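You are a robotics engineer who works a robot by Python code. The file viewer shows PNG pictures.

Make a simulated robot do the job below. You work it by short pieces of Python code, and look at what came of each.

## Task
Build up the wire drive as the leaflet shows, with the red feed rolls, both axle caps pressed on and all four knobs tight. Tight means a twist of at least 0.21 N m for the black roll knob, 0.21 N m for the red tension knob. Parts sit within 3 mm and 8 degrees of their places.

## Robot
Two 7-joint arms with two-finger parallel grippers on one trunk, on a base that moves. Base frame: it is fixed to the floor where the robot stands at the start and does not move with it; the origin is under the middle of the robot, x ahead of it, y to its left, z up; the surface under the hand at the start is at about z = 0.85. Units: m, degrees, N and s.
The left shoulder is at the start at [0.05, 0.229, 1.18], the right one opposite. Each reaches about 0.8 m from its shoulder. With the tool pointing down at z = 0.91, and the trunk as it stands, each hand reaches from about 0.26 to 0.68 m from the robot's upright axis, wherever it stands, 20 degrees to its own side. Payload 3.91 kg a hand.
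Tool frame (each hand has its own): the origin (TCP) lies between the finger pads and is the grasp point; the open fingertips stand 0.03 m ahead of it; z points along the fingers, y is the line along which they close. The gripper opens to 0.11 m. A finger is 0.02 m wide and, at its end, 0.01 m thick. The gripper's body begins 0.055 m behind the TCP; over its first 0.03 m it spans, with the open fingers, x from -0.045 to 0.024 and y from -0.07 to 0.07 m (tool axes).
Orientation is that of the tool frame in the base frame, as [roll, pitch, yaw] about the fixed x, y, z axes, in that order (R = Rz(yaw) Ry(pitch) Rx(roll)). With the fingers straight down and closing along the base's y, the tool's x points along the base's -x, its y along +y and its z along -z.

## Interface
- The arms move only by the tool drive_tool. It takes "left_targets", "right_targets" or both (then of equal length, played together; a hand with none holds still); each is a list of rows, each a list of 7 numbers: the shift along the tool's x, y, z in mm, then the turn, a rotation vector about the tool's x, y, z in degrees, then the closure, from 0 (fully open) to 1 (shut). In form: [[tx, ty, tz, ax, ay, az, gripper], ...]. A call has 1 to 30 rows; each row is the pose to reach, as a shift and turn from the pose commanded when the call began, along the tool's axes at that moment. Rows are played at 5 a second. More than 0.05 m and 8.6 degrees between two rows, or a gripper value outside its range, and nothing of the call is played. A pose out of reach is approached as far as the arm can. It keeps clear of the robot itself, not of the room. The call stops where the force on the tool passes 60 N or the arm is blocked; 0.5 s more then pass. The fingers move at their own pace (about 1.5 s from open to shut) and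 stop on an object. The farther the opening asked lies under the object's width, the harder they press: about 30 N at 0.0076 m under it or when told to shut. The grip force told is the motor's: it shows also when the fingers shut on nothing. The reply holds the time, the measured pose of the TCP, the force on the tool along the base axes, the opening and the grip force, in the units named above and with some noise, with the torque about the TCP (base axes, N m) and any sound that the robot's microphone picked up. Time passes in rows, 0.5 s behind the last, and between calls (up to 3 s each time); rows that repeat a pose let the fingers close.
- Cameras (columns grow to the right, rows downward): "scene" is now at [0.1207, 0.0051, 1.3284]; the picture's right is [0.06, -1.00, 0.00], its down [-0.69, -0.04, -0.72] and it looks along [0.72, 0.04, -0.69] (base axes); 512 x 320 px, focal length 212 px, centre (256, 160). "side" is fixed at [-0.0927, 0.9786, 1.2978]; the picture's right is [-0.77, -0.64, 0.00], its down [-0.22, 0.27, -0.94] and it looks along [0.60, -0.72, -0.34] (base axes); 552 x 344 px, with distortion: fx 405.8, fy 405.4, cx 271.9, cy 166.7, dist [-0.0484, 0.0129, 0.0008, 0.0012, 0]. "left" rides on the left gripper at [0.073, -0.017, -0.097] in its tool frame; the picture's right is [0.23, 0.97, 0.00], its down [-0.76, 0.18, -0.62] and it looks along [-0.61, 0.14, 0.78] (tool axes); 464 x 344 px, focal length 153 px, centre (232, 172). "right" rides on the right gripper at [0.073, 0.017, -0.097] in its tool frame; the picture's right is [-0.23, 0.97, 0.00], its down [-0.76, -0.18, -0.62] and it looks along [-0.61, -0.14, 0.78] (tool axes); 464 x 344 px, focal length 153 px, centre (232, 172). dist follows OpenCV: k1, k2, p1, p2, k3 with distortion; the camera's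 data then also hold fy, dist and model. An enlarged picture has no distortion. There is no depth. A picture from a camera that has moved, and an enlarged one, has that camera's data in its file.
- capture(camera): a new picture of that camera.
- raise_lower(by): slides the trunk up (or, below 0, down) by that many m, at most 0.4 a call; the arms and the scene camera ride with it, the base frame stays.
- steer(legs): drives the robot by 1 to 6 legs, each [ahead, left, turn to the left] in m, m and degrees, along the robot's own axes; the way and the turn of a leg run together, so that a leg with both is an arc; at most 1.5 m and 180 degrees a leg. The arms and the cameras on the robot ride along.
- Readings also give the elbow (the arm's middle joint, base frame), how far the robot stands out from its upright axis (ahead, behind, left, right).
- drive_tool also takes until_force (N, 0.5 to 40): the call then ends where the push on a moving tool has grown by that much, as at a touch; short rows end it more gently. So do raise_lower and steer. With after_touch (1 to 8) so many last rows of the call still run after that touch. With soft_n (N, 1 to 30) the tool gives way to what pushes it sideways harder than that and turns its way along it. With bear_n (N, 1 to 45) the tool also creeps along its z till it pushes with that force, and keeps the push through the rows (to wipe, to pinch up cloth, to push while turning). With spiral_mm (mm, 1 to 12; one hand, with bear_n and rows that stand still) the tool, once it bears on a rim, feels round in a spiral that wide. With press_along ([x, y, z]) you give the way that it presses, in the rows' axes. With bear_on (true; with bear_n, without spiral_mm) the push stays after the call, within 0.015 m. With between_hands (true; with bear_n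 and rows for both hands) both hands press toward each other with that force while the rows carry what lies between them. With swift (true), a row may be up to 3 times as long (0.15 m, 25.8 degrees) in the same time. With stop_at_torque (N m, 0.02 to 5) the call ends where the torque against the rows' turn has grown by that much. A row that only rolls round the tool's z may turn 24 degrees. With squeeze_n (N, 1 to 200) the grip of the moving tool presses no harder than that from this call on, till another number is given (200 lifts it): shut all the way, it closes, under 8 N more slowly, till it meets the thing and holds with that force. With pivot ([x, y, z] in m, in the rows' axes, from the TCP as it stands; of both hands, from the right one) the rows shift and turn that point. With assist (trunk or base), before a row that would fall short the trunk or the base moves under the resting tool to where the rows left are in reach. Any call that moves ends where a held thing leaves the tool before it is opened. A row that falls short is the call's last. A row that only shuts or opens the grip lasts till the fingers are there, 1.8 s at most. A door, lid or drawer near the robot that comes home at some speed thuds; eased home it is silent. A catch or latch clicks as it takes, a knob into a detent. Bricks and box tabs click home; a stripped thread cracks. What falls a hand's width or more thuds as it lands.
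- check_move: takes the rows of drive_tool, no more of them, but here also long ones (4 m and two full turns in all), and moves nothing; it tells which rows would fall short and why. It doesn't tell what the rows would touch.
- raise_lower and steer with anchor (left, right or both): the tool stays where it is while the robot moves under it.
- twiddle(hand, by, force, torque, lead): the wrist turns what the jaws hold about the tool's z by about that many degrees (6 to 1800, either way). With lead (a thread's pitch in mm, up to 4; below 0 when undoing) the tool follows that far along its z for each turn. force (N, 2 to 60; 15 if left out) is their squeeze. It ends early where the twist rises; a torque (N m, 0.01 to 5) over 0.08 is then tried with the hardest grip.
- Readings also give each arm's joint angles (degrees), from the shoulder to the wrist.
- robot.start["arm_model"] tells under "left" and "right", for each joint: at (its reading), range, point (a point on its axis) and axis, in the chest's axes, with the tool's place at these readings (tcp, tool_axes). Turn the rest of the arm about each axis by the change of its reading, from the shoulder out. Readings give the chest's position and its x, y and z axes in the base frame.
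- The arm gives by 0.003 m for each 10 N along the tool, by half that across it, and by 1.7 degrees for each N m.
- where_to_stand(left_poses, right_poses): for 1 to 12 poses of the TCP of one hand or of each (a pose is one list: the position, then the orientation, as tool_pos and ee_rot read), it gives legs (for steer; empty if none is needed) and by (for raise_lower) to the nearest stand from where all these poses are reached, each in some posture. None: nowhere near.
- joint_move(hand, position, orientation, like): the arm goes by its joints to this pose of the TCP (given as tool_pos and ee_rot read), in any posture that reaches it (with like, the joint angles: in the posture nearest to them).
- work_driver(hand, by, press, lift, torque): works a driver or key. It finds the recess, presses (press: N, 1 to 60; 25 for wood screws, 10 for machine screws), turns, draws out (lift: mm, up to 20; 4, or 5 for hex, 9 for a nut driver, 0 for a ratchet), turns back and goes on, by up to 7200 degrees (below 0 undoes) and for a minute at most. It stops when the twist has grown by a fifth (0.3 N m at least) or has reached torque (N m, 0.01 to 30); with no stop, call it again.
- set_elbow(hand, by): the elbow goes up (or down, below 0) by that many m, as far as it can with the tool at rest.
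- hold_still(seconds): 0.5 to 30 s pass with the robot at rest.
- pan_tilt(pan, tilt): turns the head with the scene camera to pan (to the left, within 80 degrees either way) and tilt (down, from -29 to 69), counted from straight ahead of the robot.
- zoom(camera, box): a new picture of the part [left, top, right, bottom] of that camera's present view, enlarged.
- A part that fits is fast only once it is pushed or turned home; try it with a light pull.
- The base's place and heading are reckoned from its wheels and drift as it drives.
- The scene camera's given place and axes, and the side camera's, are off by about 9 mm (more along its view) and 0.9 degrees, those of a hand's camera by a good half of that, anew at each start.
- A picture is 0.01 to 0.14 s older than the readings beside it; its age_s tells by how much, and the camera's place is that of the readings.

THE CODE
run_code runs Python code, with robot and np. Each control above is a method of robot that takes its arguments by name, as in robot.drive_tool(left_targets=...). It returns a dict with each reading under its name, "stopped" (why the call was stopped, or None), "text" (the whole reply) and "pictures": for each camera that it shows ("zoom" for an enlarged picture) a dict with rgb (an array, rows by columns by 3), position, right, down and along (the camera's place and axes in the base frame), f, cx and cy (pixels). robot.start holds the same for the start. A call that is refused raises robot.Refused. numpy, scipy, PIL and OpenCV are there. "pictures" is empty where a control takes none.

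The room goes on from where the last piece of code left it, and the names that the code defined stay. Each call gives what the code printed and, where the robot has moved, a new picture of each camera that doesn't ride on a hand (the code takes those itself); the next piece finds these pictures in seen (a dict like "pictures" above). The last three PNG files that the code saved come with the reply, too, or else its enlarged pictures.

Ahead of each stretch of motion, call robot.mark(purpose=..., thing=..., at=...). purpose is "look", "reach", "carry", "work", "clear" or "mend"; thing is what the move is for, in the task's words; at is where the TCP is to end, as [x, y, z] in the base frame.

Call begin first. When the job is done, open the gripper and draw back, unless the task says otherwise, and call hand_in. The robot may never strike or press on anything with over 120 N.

Request:
begin()

```text
The code runs in /workdir/runs/start0.
clock: 0.0
left_tool_pos: [0.2899, 0.1998, 1.2008]
left_ee_rot: [-180.0, 0.0, -179.9]
left_wrist_force: [0.0, 0.7, 0.1]
left_torque: [0.04, 0.02, 0.01]
left_grip_width: 0.1098
left_finger_force: 0.0
left_joint angles: [-13.7, 133.1, 49.0, 124.2, -40.1, 86.5, -123.0]
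left_elbow: [0.1178, 0.4472, 1.391]
right_tool_pos: [0.3983, -0.1186, 1.1381]
right_ee_rot: [180.0, 0.1, 180.0]
right_wrist_force: [-0.7, -0.2, -0.3]
right_torque: [-0.04, 0.0, 0.0]
right_grip_width: 0.1101
right_finger_force: 0.0
right_joint angles: [92.0, 32.2, -64.2, 107.1, -79.7, 115.0, -102.5]
right_elbow: [0.3231, -0.3776, 1.1976]
trunk travel left (down, up): [-0.4, 0.103]
robot x, y, heading: [-0.0053, -0.002, 0.1]
stands out: [0.444, 0.295, 0.516, 0.447]
chest position: [-0.0013, 0.0014, 1.1798]
chest axes: [[1.0, 0.0, 0.0], [0.0, 1.0, 0.0], [0.0, 0.0, 1.0]]
head pan, tilt: [3.2, 43.6]
at 0 s; pictures: scene, side
```

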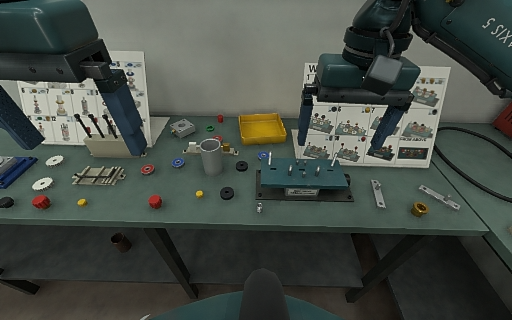

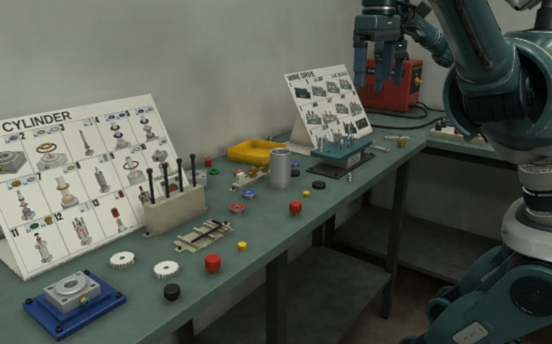

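```python
from PIL import Image
import os
print(robot.start.keys())
def save(p,name,scale=1):
    im=Image.fromarray(np.asarray(p['rgb']).astype(np.uint8))
    if scale!=1: im=im.resize((int(im.width*scale),int(im.height*scale)),Image.LANCZOS)
    im.save(name); return im
r=robot.zoom(camera='scene',box=[290,55,460,175])
print({k:v for k,v in r['pictures']['zoom'].items() if k!='rgb'}, r['pictures']['zoom']['rgb'].shape)
save(r['pictures']['zoom'],'a.png',2)
r=robot.capture(camera='right'); save(r['pictures']['right'],'b.png',2)
r=robot.capture(camera='left'); save(r['pictures']['left'],'c.png',2)
print(robot.start['arm_model'])
```

```text
dict_keys(['stopped', 'text', 'clock', 'left_tool_pos', 'left_ee_rot', 'left_wrist_force', 'left_torque', 'left_grip_width', 'left_finger_force', 'left_joint angles', 'left_elbow', 'right_tool_pos', 'right_ee_rot', 'right_wrist_force', 'right_torque', 'right_grip_width', 'right_finger_force', 'right_joint angles', 'right_elbow', 'trunk travel left (down, up)', 'robot x, y, heading', 'stands out', 'chest position', 'chest axes', 'head pan, tilt', 'pictures', 'arm_model'])
{'position': array([0.1207, 0.0051, 1.3284]), 'right': array([ 0.0561, -0.9984,  0.    ]), 'down': array([-0.6891, -0.0387, -0.7236]), 'along': array([ 0.7225,  0.0406, -0.6902]), 'f': 564.9, 'cx': -61.3, 'cy': 280.0, 'age_s': 0.027} (320, 512, 3)
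{'left': {'at': [-13.74, 133.15, 49.01, 124.22, -40.12, 86.54, -123.02], 'range': [[-66.0, 170.0], [-23.0, 147.0], [-147.0, 147.0], [2.0, 144.0], [-164.0, 164.0], [-115.0, 115.0], [-172.0, 172.0]], 'point': [[0.05, 0.1646, 0.0], [0.05, 0.229, 0.0], [0.0651, 0.2969, 0.0618], [0.1157, 0.4448, 0.2135], [0.1792, 0.3707, 0.223], [0.2901, 0.2, 0.2108], [0.2901, 0.1999, 0.1558]], 'axis': [[0.0, -1.0, 0.0], [0.9714, 0.0, -0.2375], [-0.1625, -0.7296, -0.6643], [0.6196, 0.4485, -0.6441], [-0.5437, 0.8372, 0.06], [0.8386, 0.5447, -0.0011], [0.0008, 0.0008, 1.0]], 'slides': [False, False, False, False, False, False, False], 'tcp': [0.29, 0.1998, 0.0208], 'tool_axes': [[-1.0, 0.0003, 0.0008], [0.0003, 1.0, -0.0008], [-0.0008, -0.0008, -1.0]]}, 'right': {'at': [92.04, 32.24, -64.21, 107.1, -79.7, 115.03, -102.45], 'range': [[-66.0, 170.0], [-23.0, 147.0], [-147.0, 147.0], [2.0, 144.0], [-164.0, 164.0], [-115.0, 115.0], [-172.0, 172.0]], 'point': [[0.05, -0.1646, 0.0], [0.05, -0.229, 0.0], [0.1286, -0.2786, 0.0028], [0.3213, -0.3792, 0.0183], [0.359, -0.2999, 0.0622], [0.3988, -0.1195, 0.1485], [0.3988, -0.1194, 0.0935]], 'axis': [[0.0, -1.0, 0.0], [0.0355, 0.0, -0.9994], [0.8453, -0.5335, 0.03], [-0.264, -0.368, 0.8915], [0.1955, 0.8847, 0.4231], [-0.9765, 0.2156, 0.0003], [-0.0003, 0.0002, -1.0]], 'slides': [False, False, False, False, False, False, False], 'tcp': [0.3988, -0.1194, -0.0415], 'tool_axes': [[-1.0, -0.0001, 0.0003], [-0.0001, 1.0, 0.0002], [-0.0003, 0.0002, -1.0]]}}
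at 0 s; pictures: a.png, b.png, c.png
```

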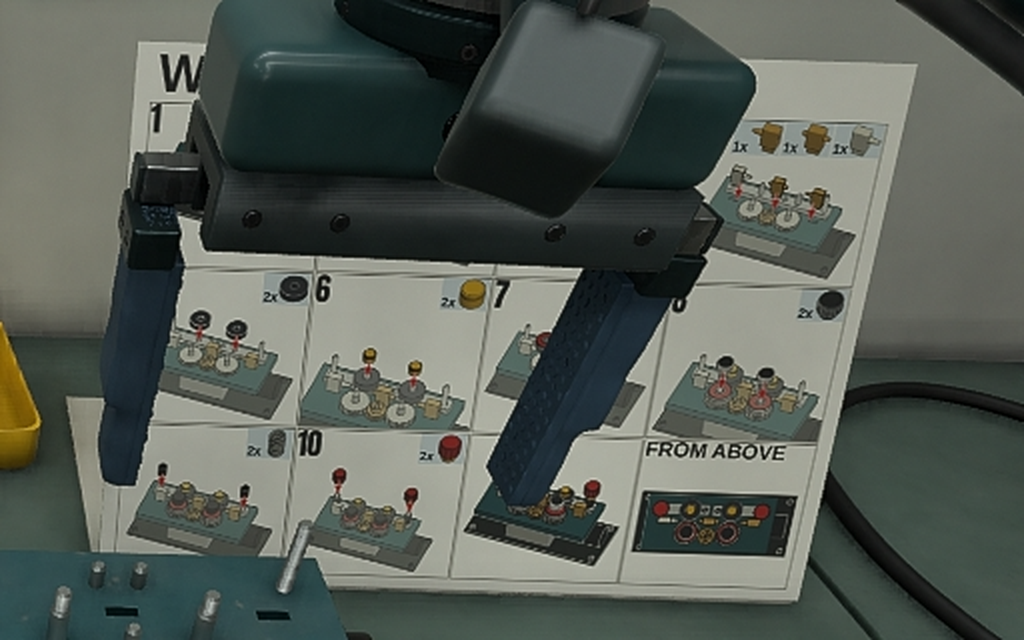

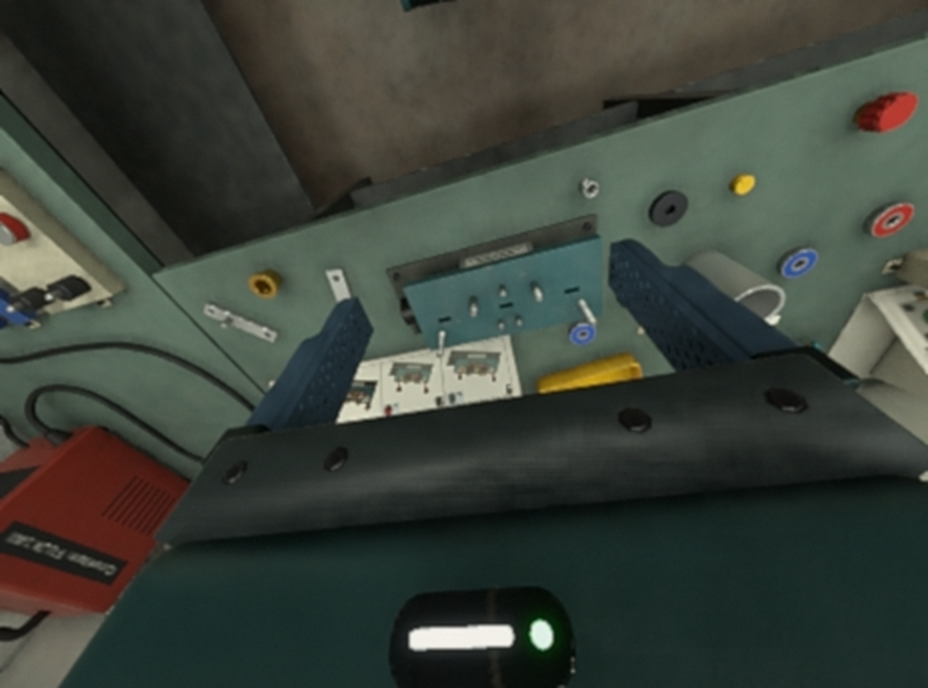

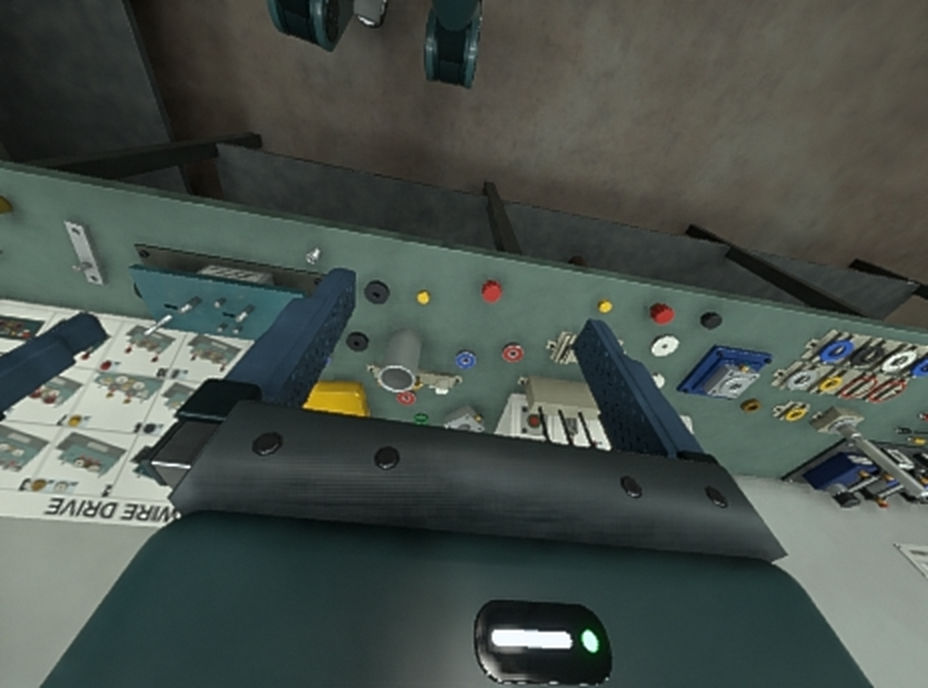

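```python
def Z(cam,box,name,scale=2):
    r=robot.zoom(camera=cam,box=box); p=r['pictures']['zoom']; save(p,name,scale); return p
p=Z('side',[275,60,385,150],'a.png',2.5)
p=Z('scene',[140,105,290,215],'b.png',2.5)
p=Z('scene',[0,120,150,220],'c.png',2.5)
```

```text
at 0 s; pictures: a.png, b.png, c.png
```

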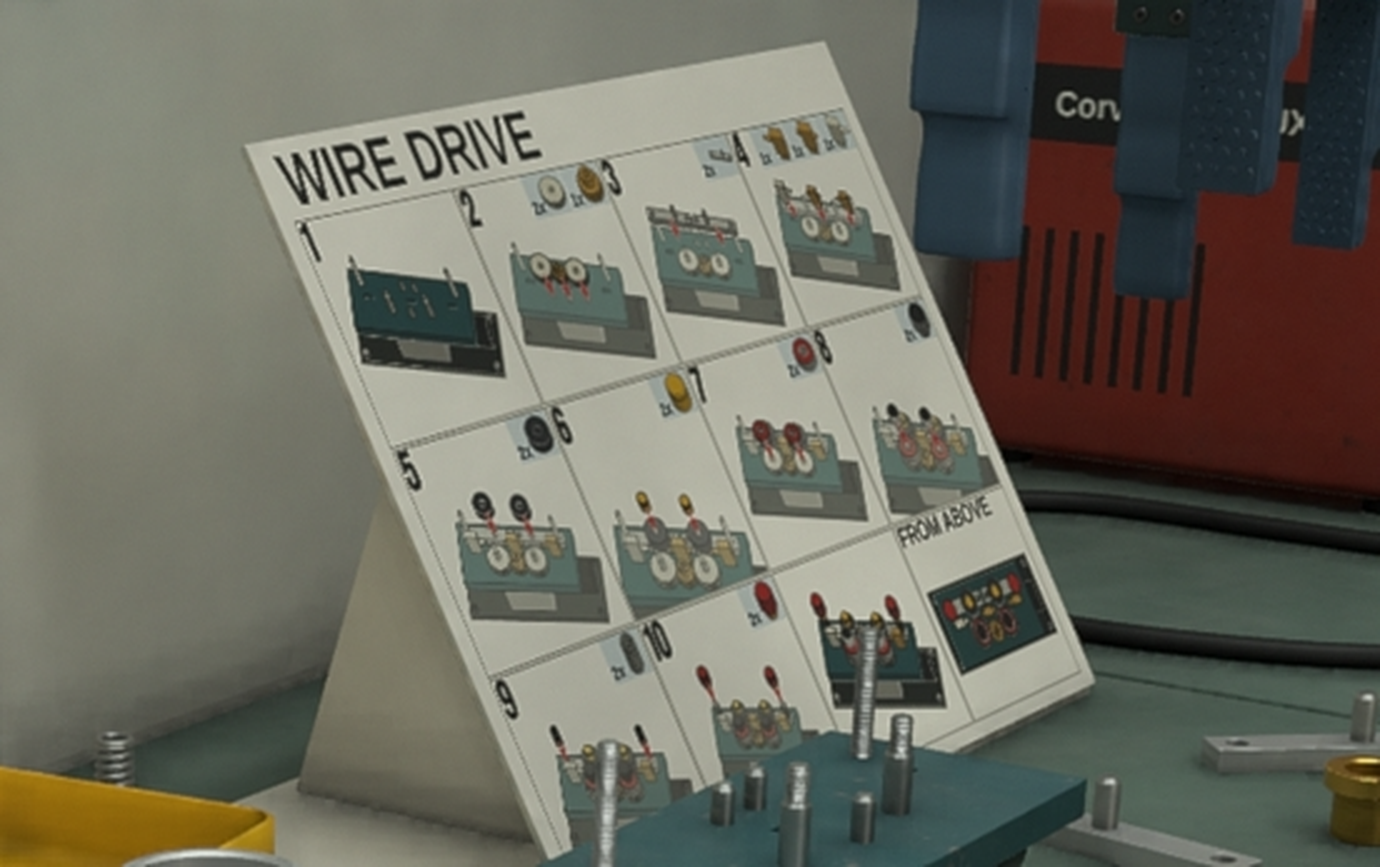

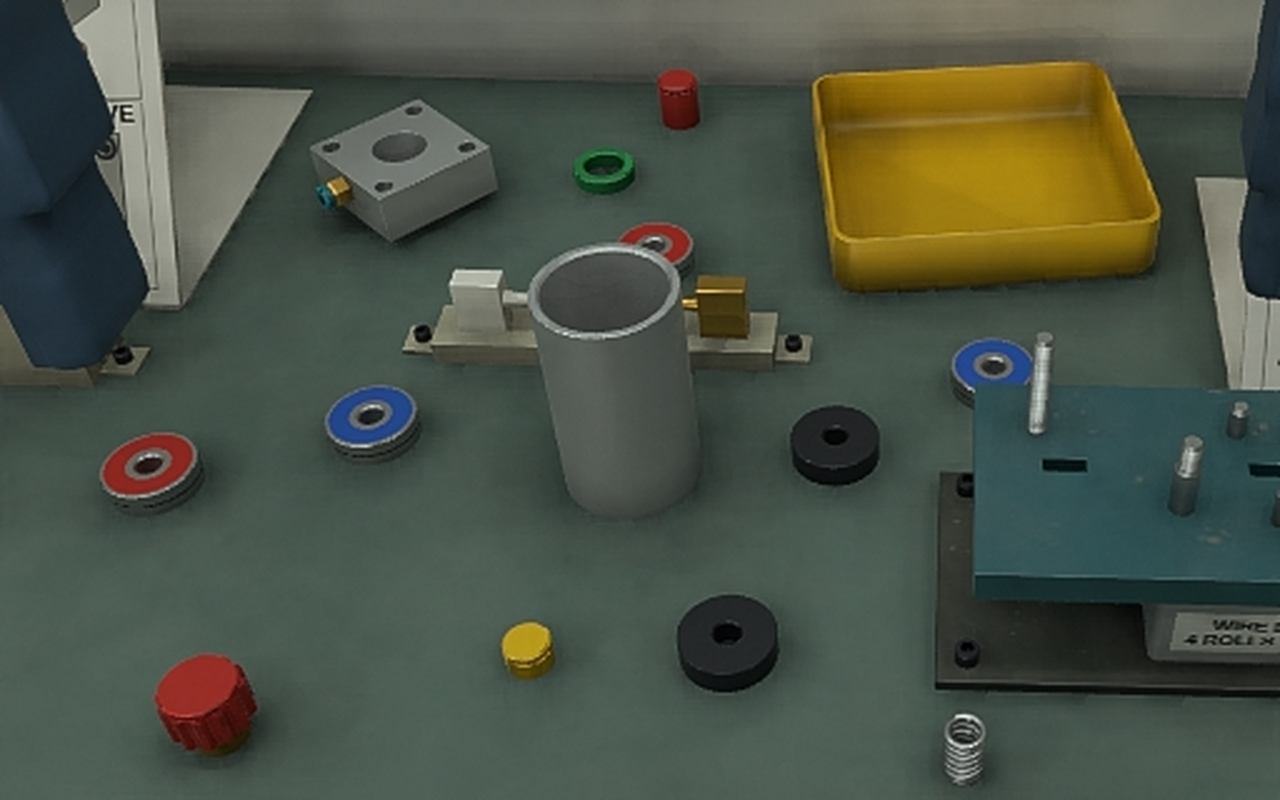

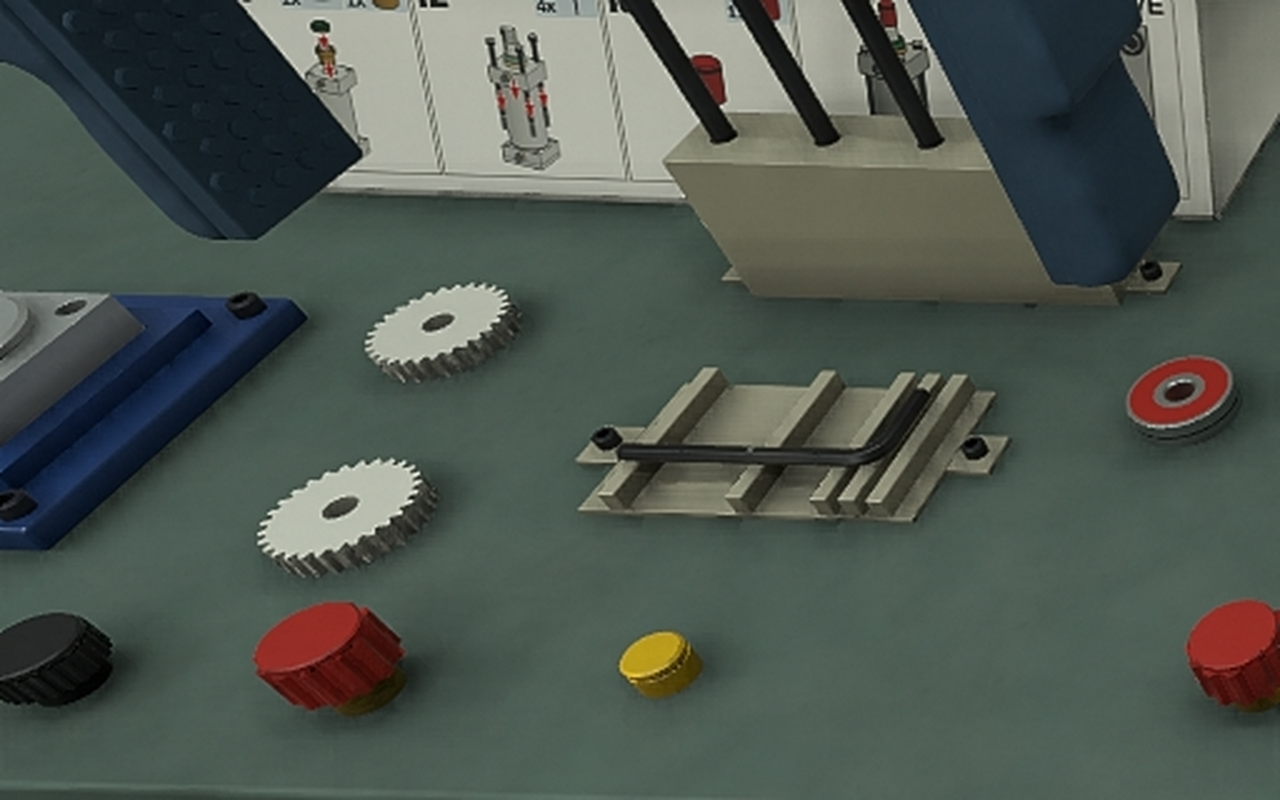

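```python
p=Z('side',[290,62,360,106],'a.png',2.5)
p=Z('scene',[385,130,445,168],'b.png',2.5)
p=Z('scene',[405,70,465,108],'c.png',2.5)
```

```text
at 0 s; pictures: a.png, b.png, c.png
```

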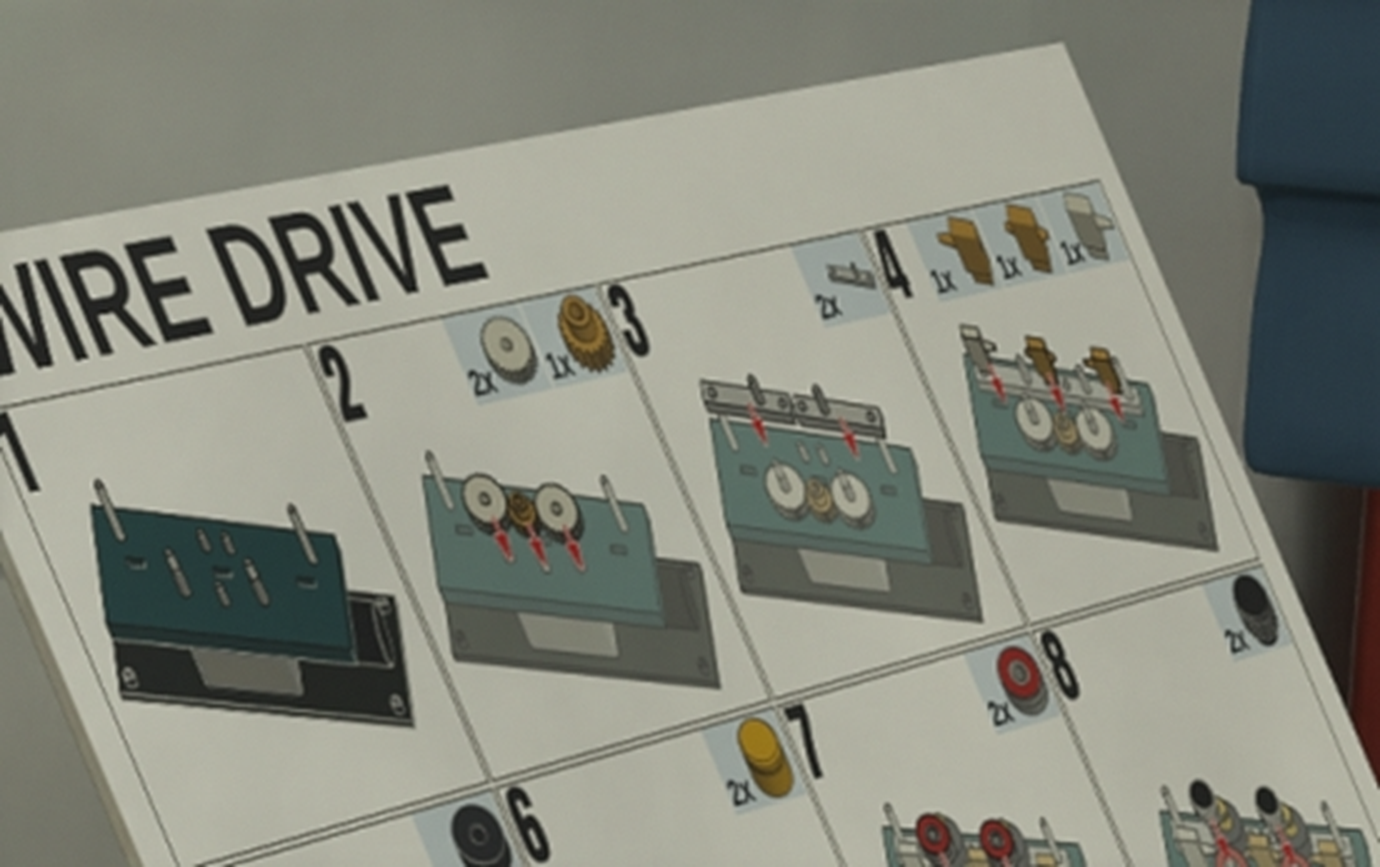

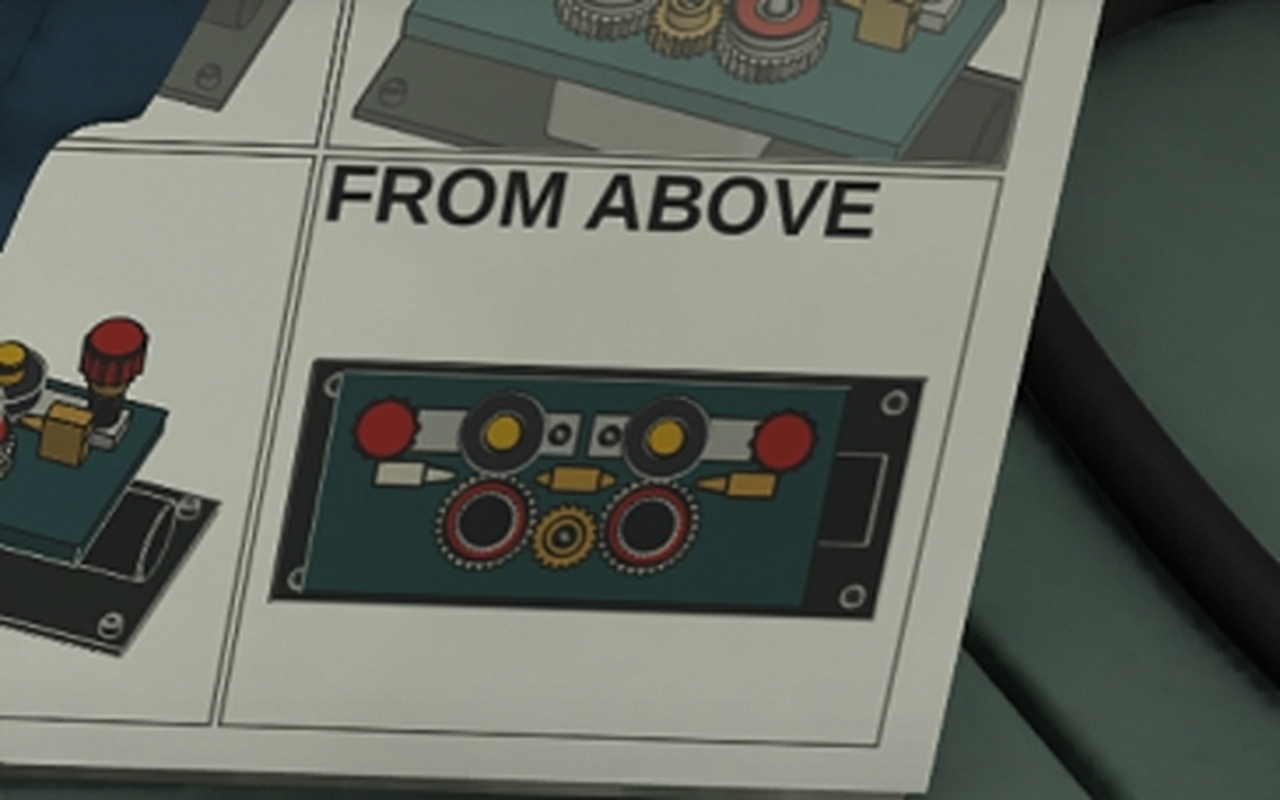

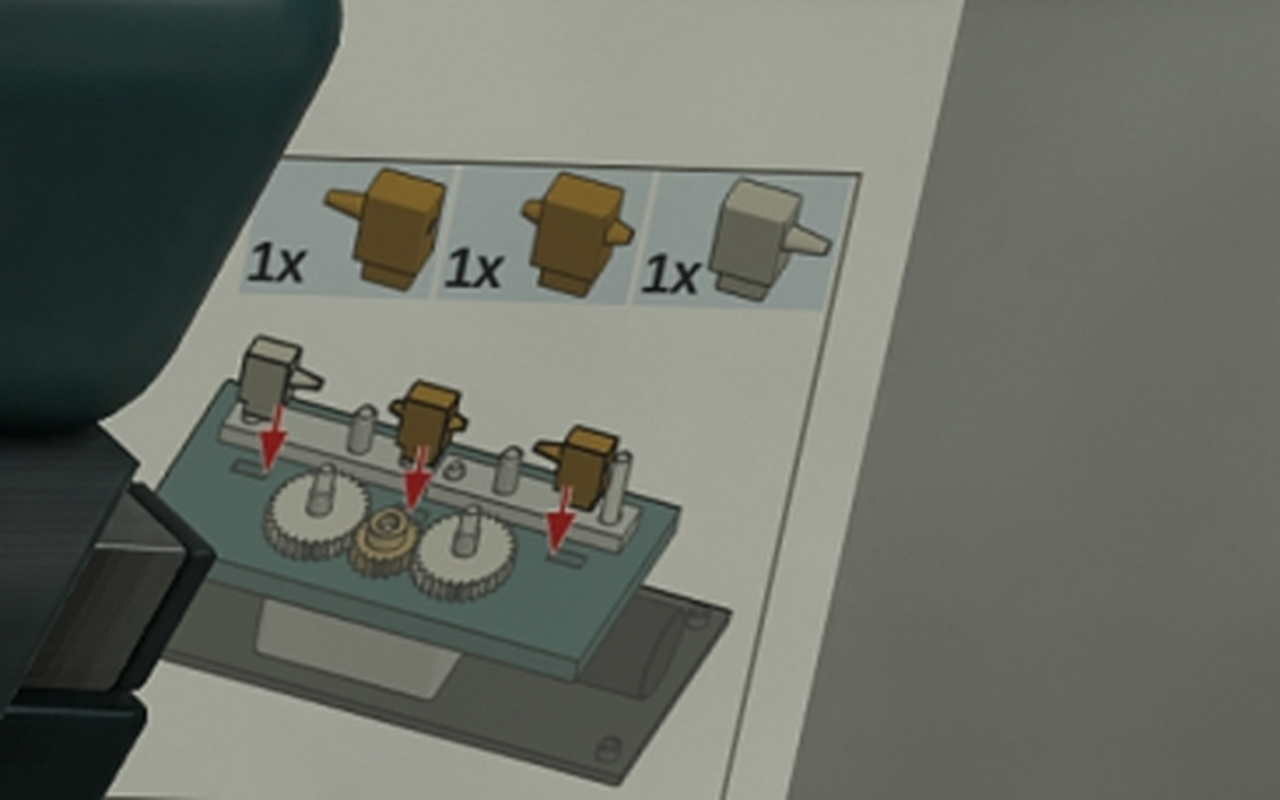

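```python
p=Z('scene',[245,140,365,215],'a.png',2.5)
p=Z('scene',[360,160,480,235],'b.png',2.5)
p=Z('side',[0,180,270,344],'c.png',2.5)
```

```text
at 0 s; pictures: a.png, b.png, c.png
```

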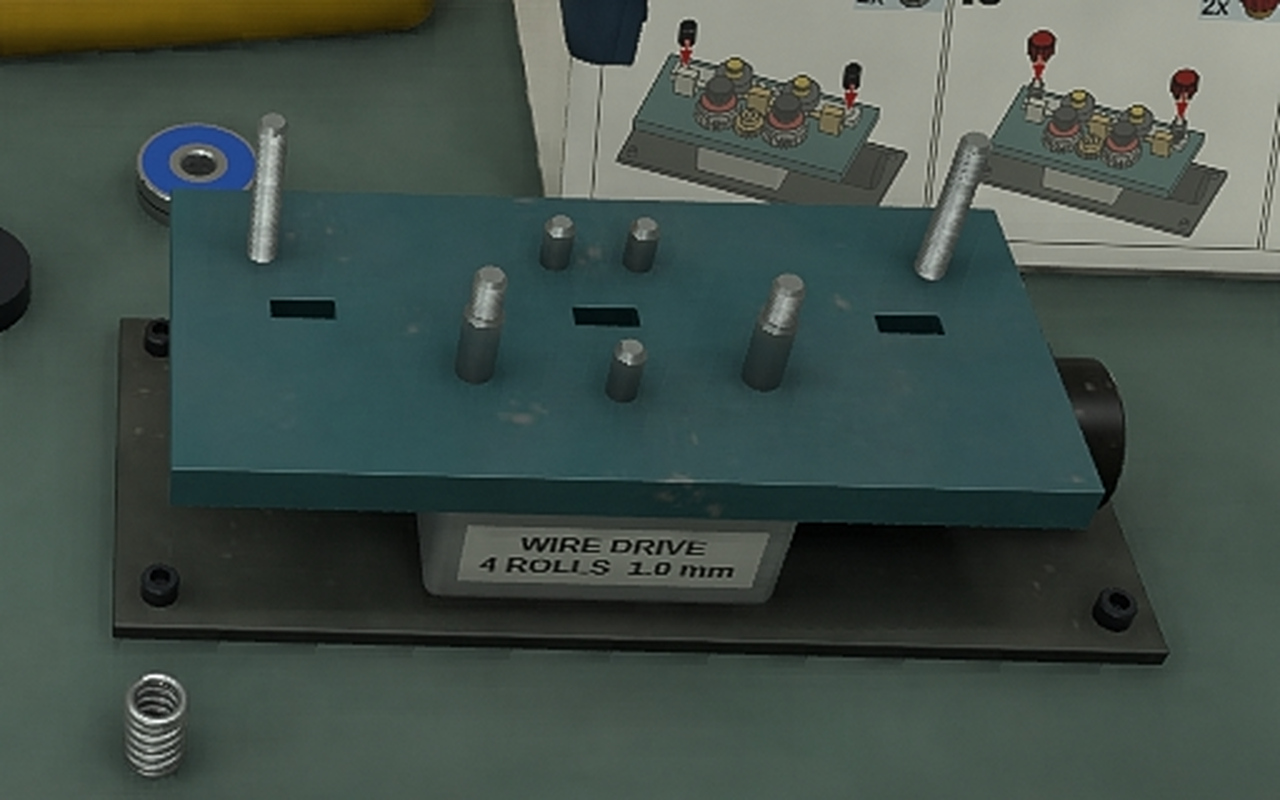

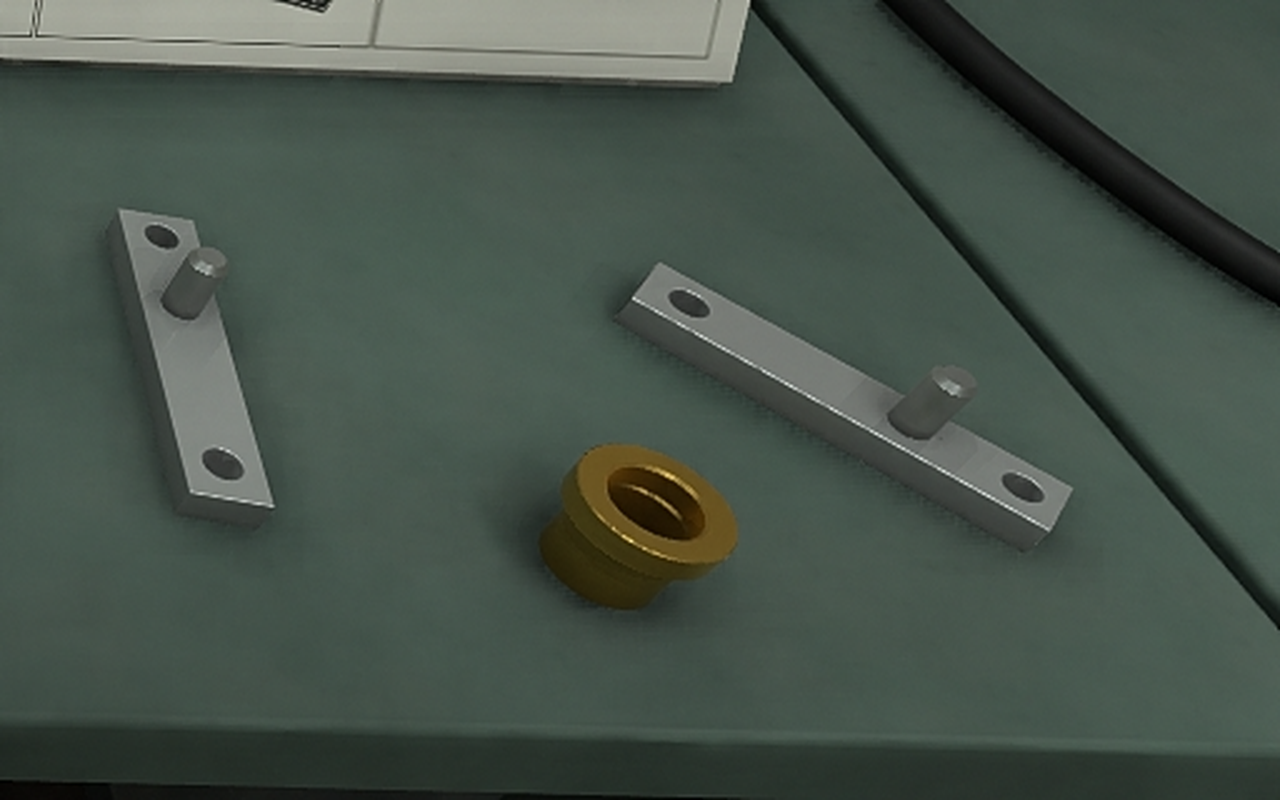

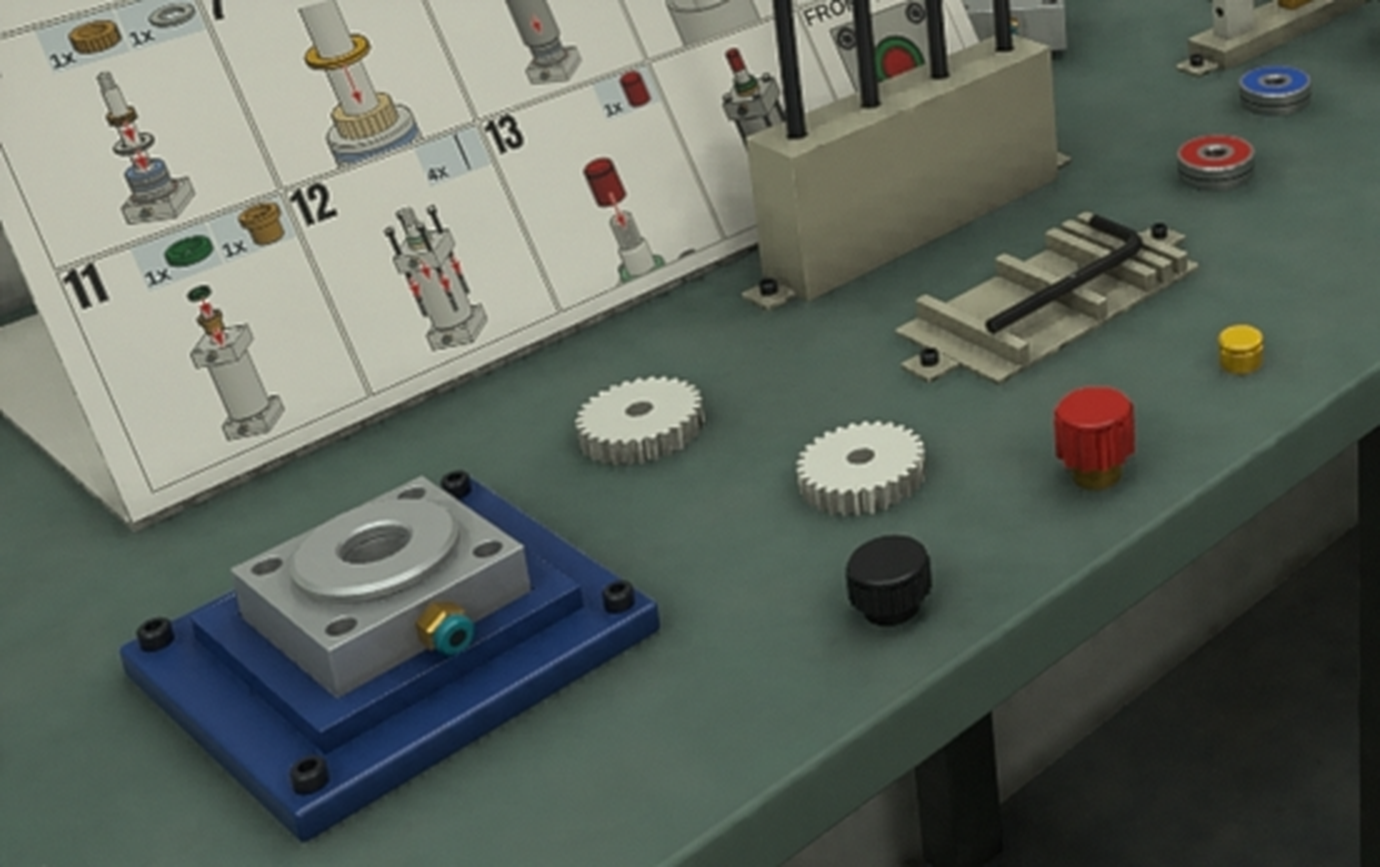

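```python
p=Z('left',[320,140,464,250],'a.png',2.5)
p=Z('side',[180,120,340,225],'b.png',2.5)
p=Z('left',[150,120,300,230],'c.png',2.5)
```

```text
at 0 s; pictures: a.png, b.png, c.png
```

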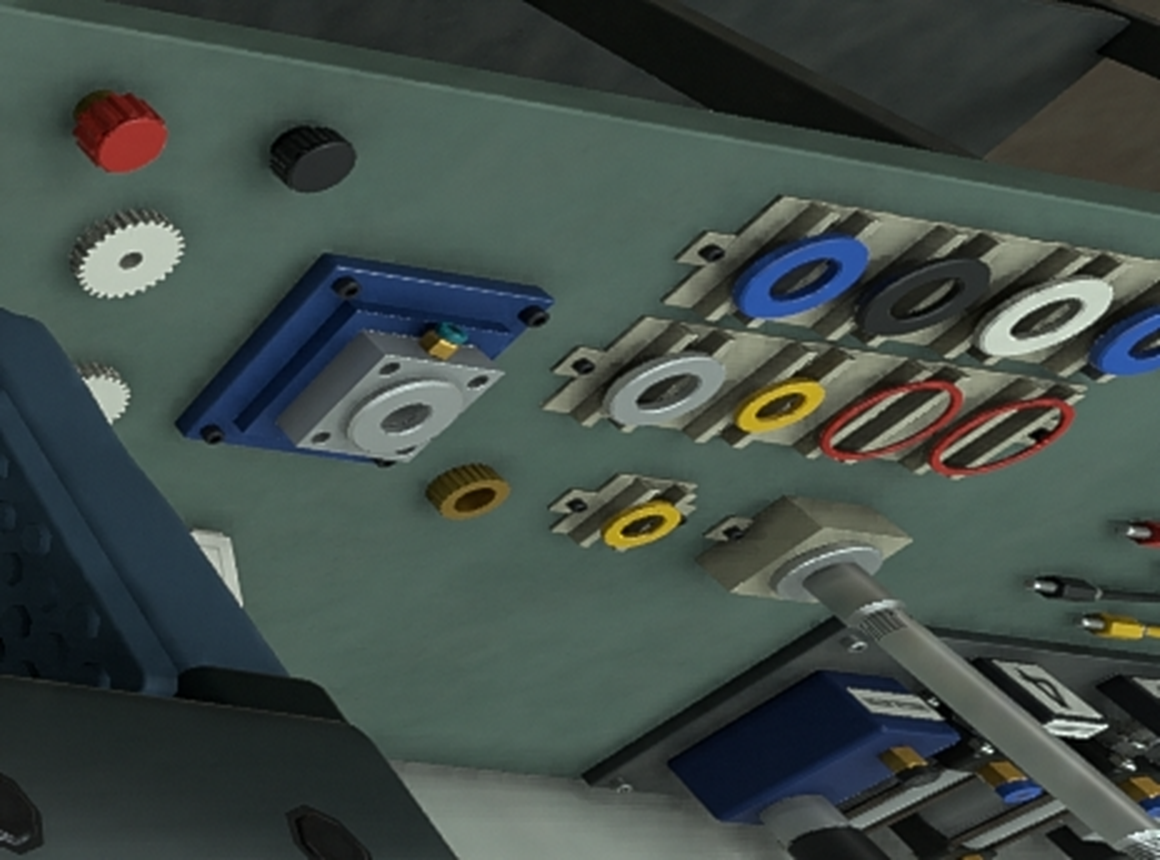

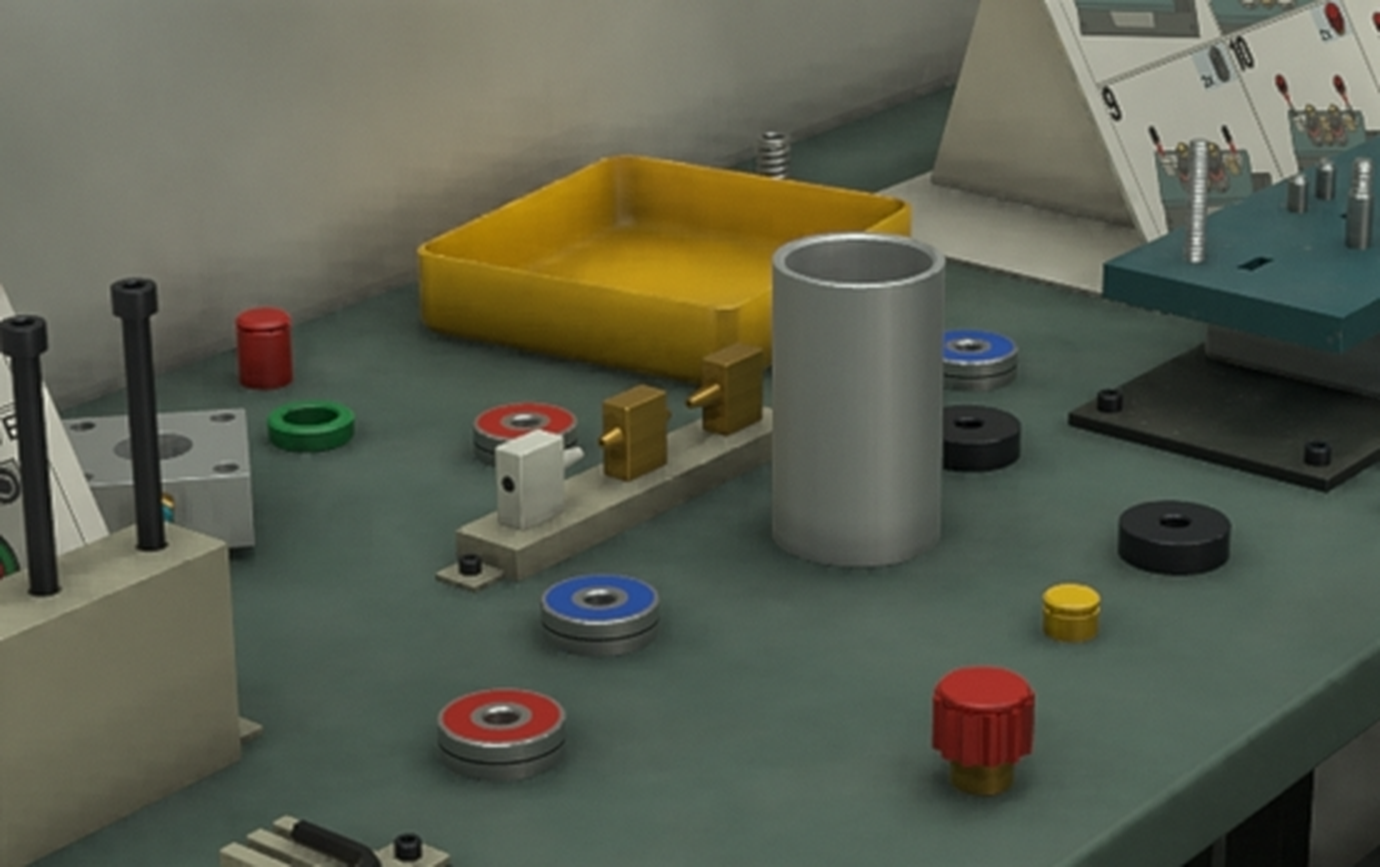

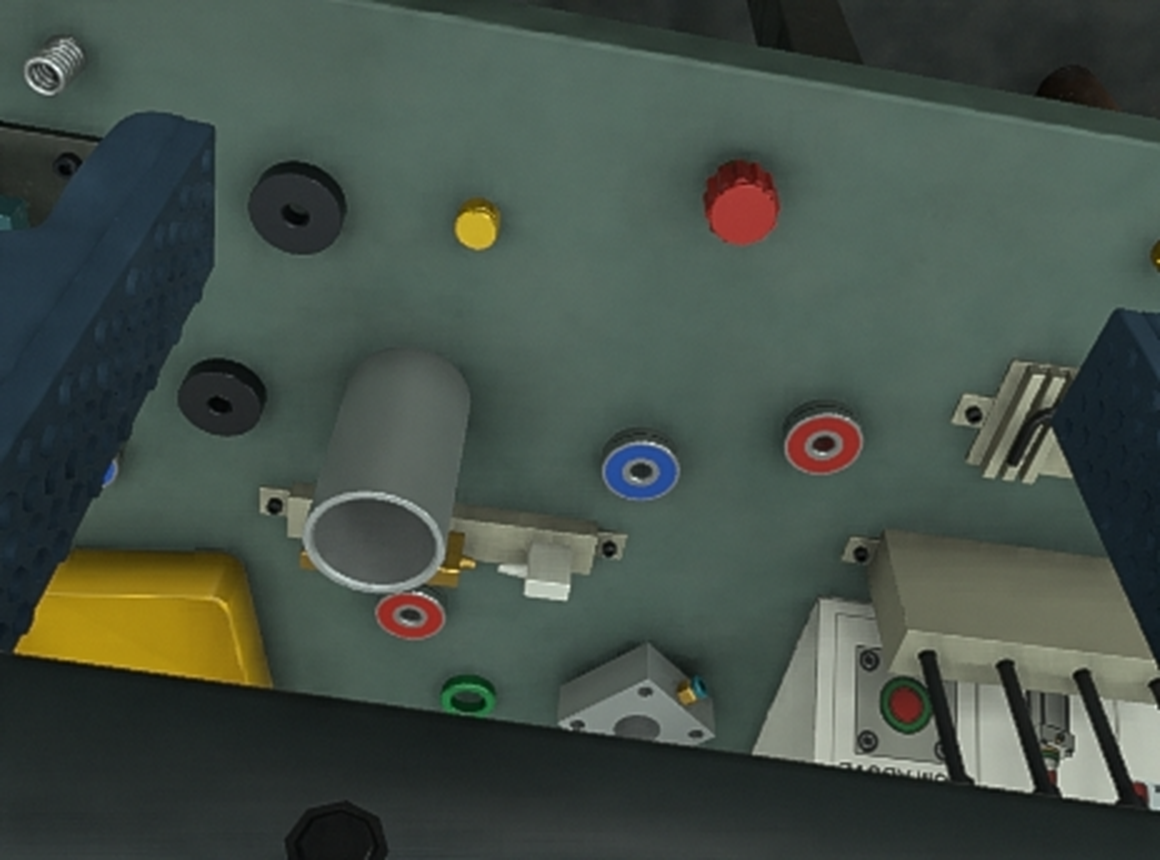

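```python
p=Z('right',[170,90,330,210],'a.png',2.5)
p=Z('right',[0,80,200,230],'b.png',2.5)
p=Z('side',[300,110,480,220],'c.png',2.5)
```

```text
at 0 s; pictures: a.png, b.png, c.png
```

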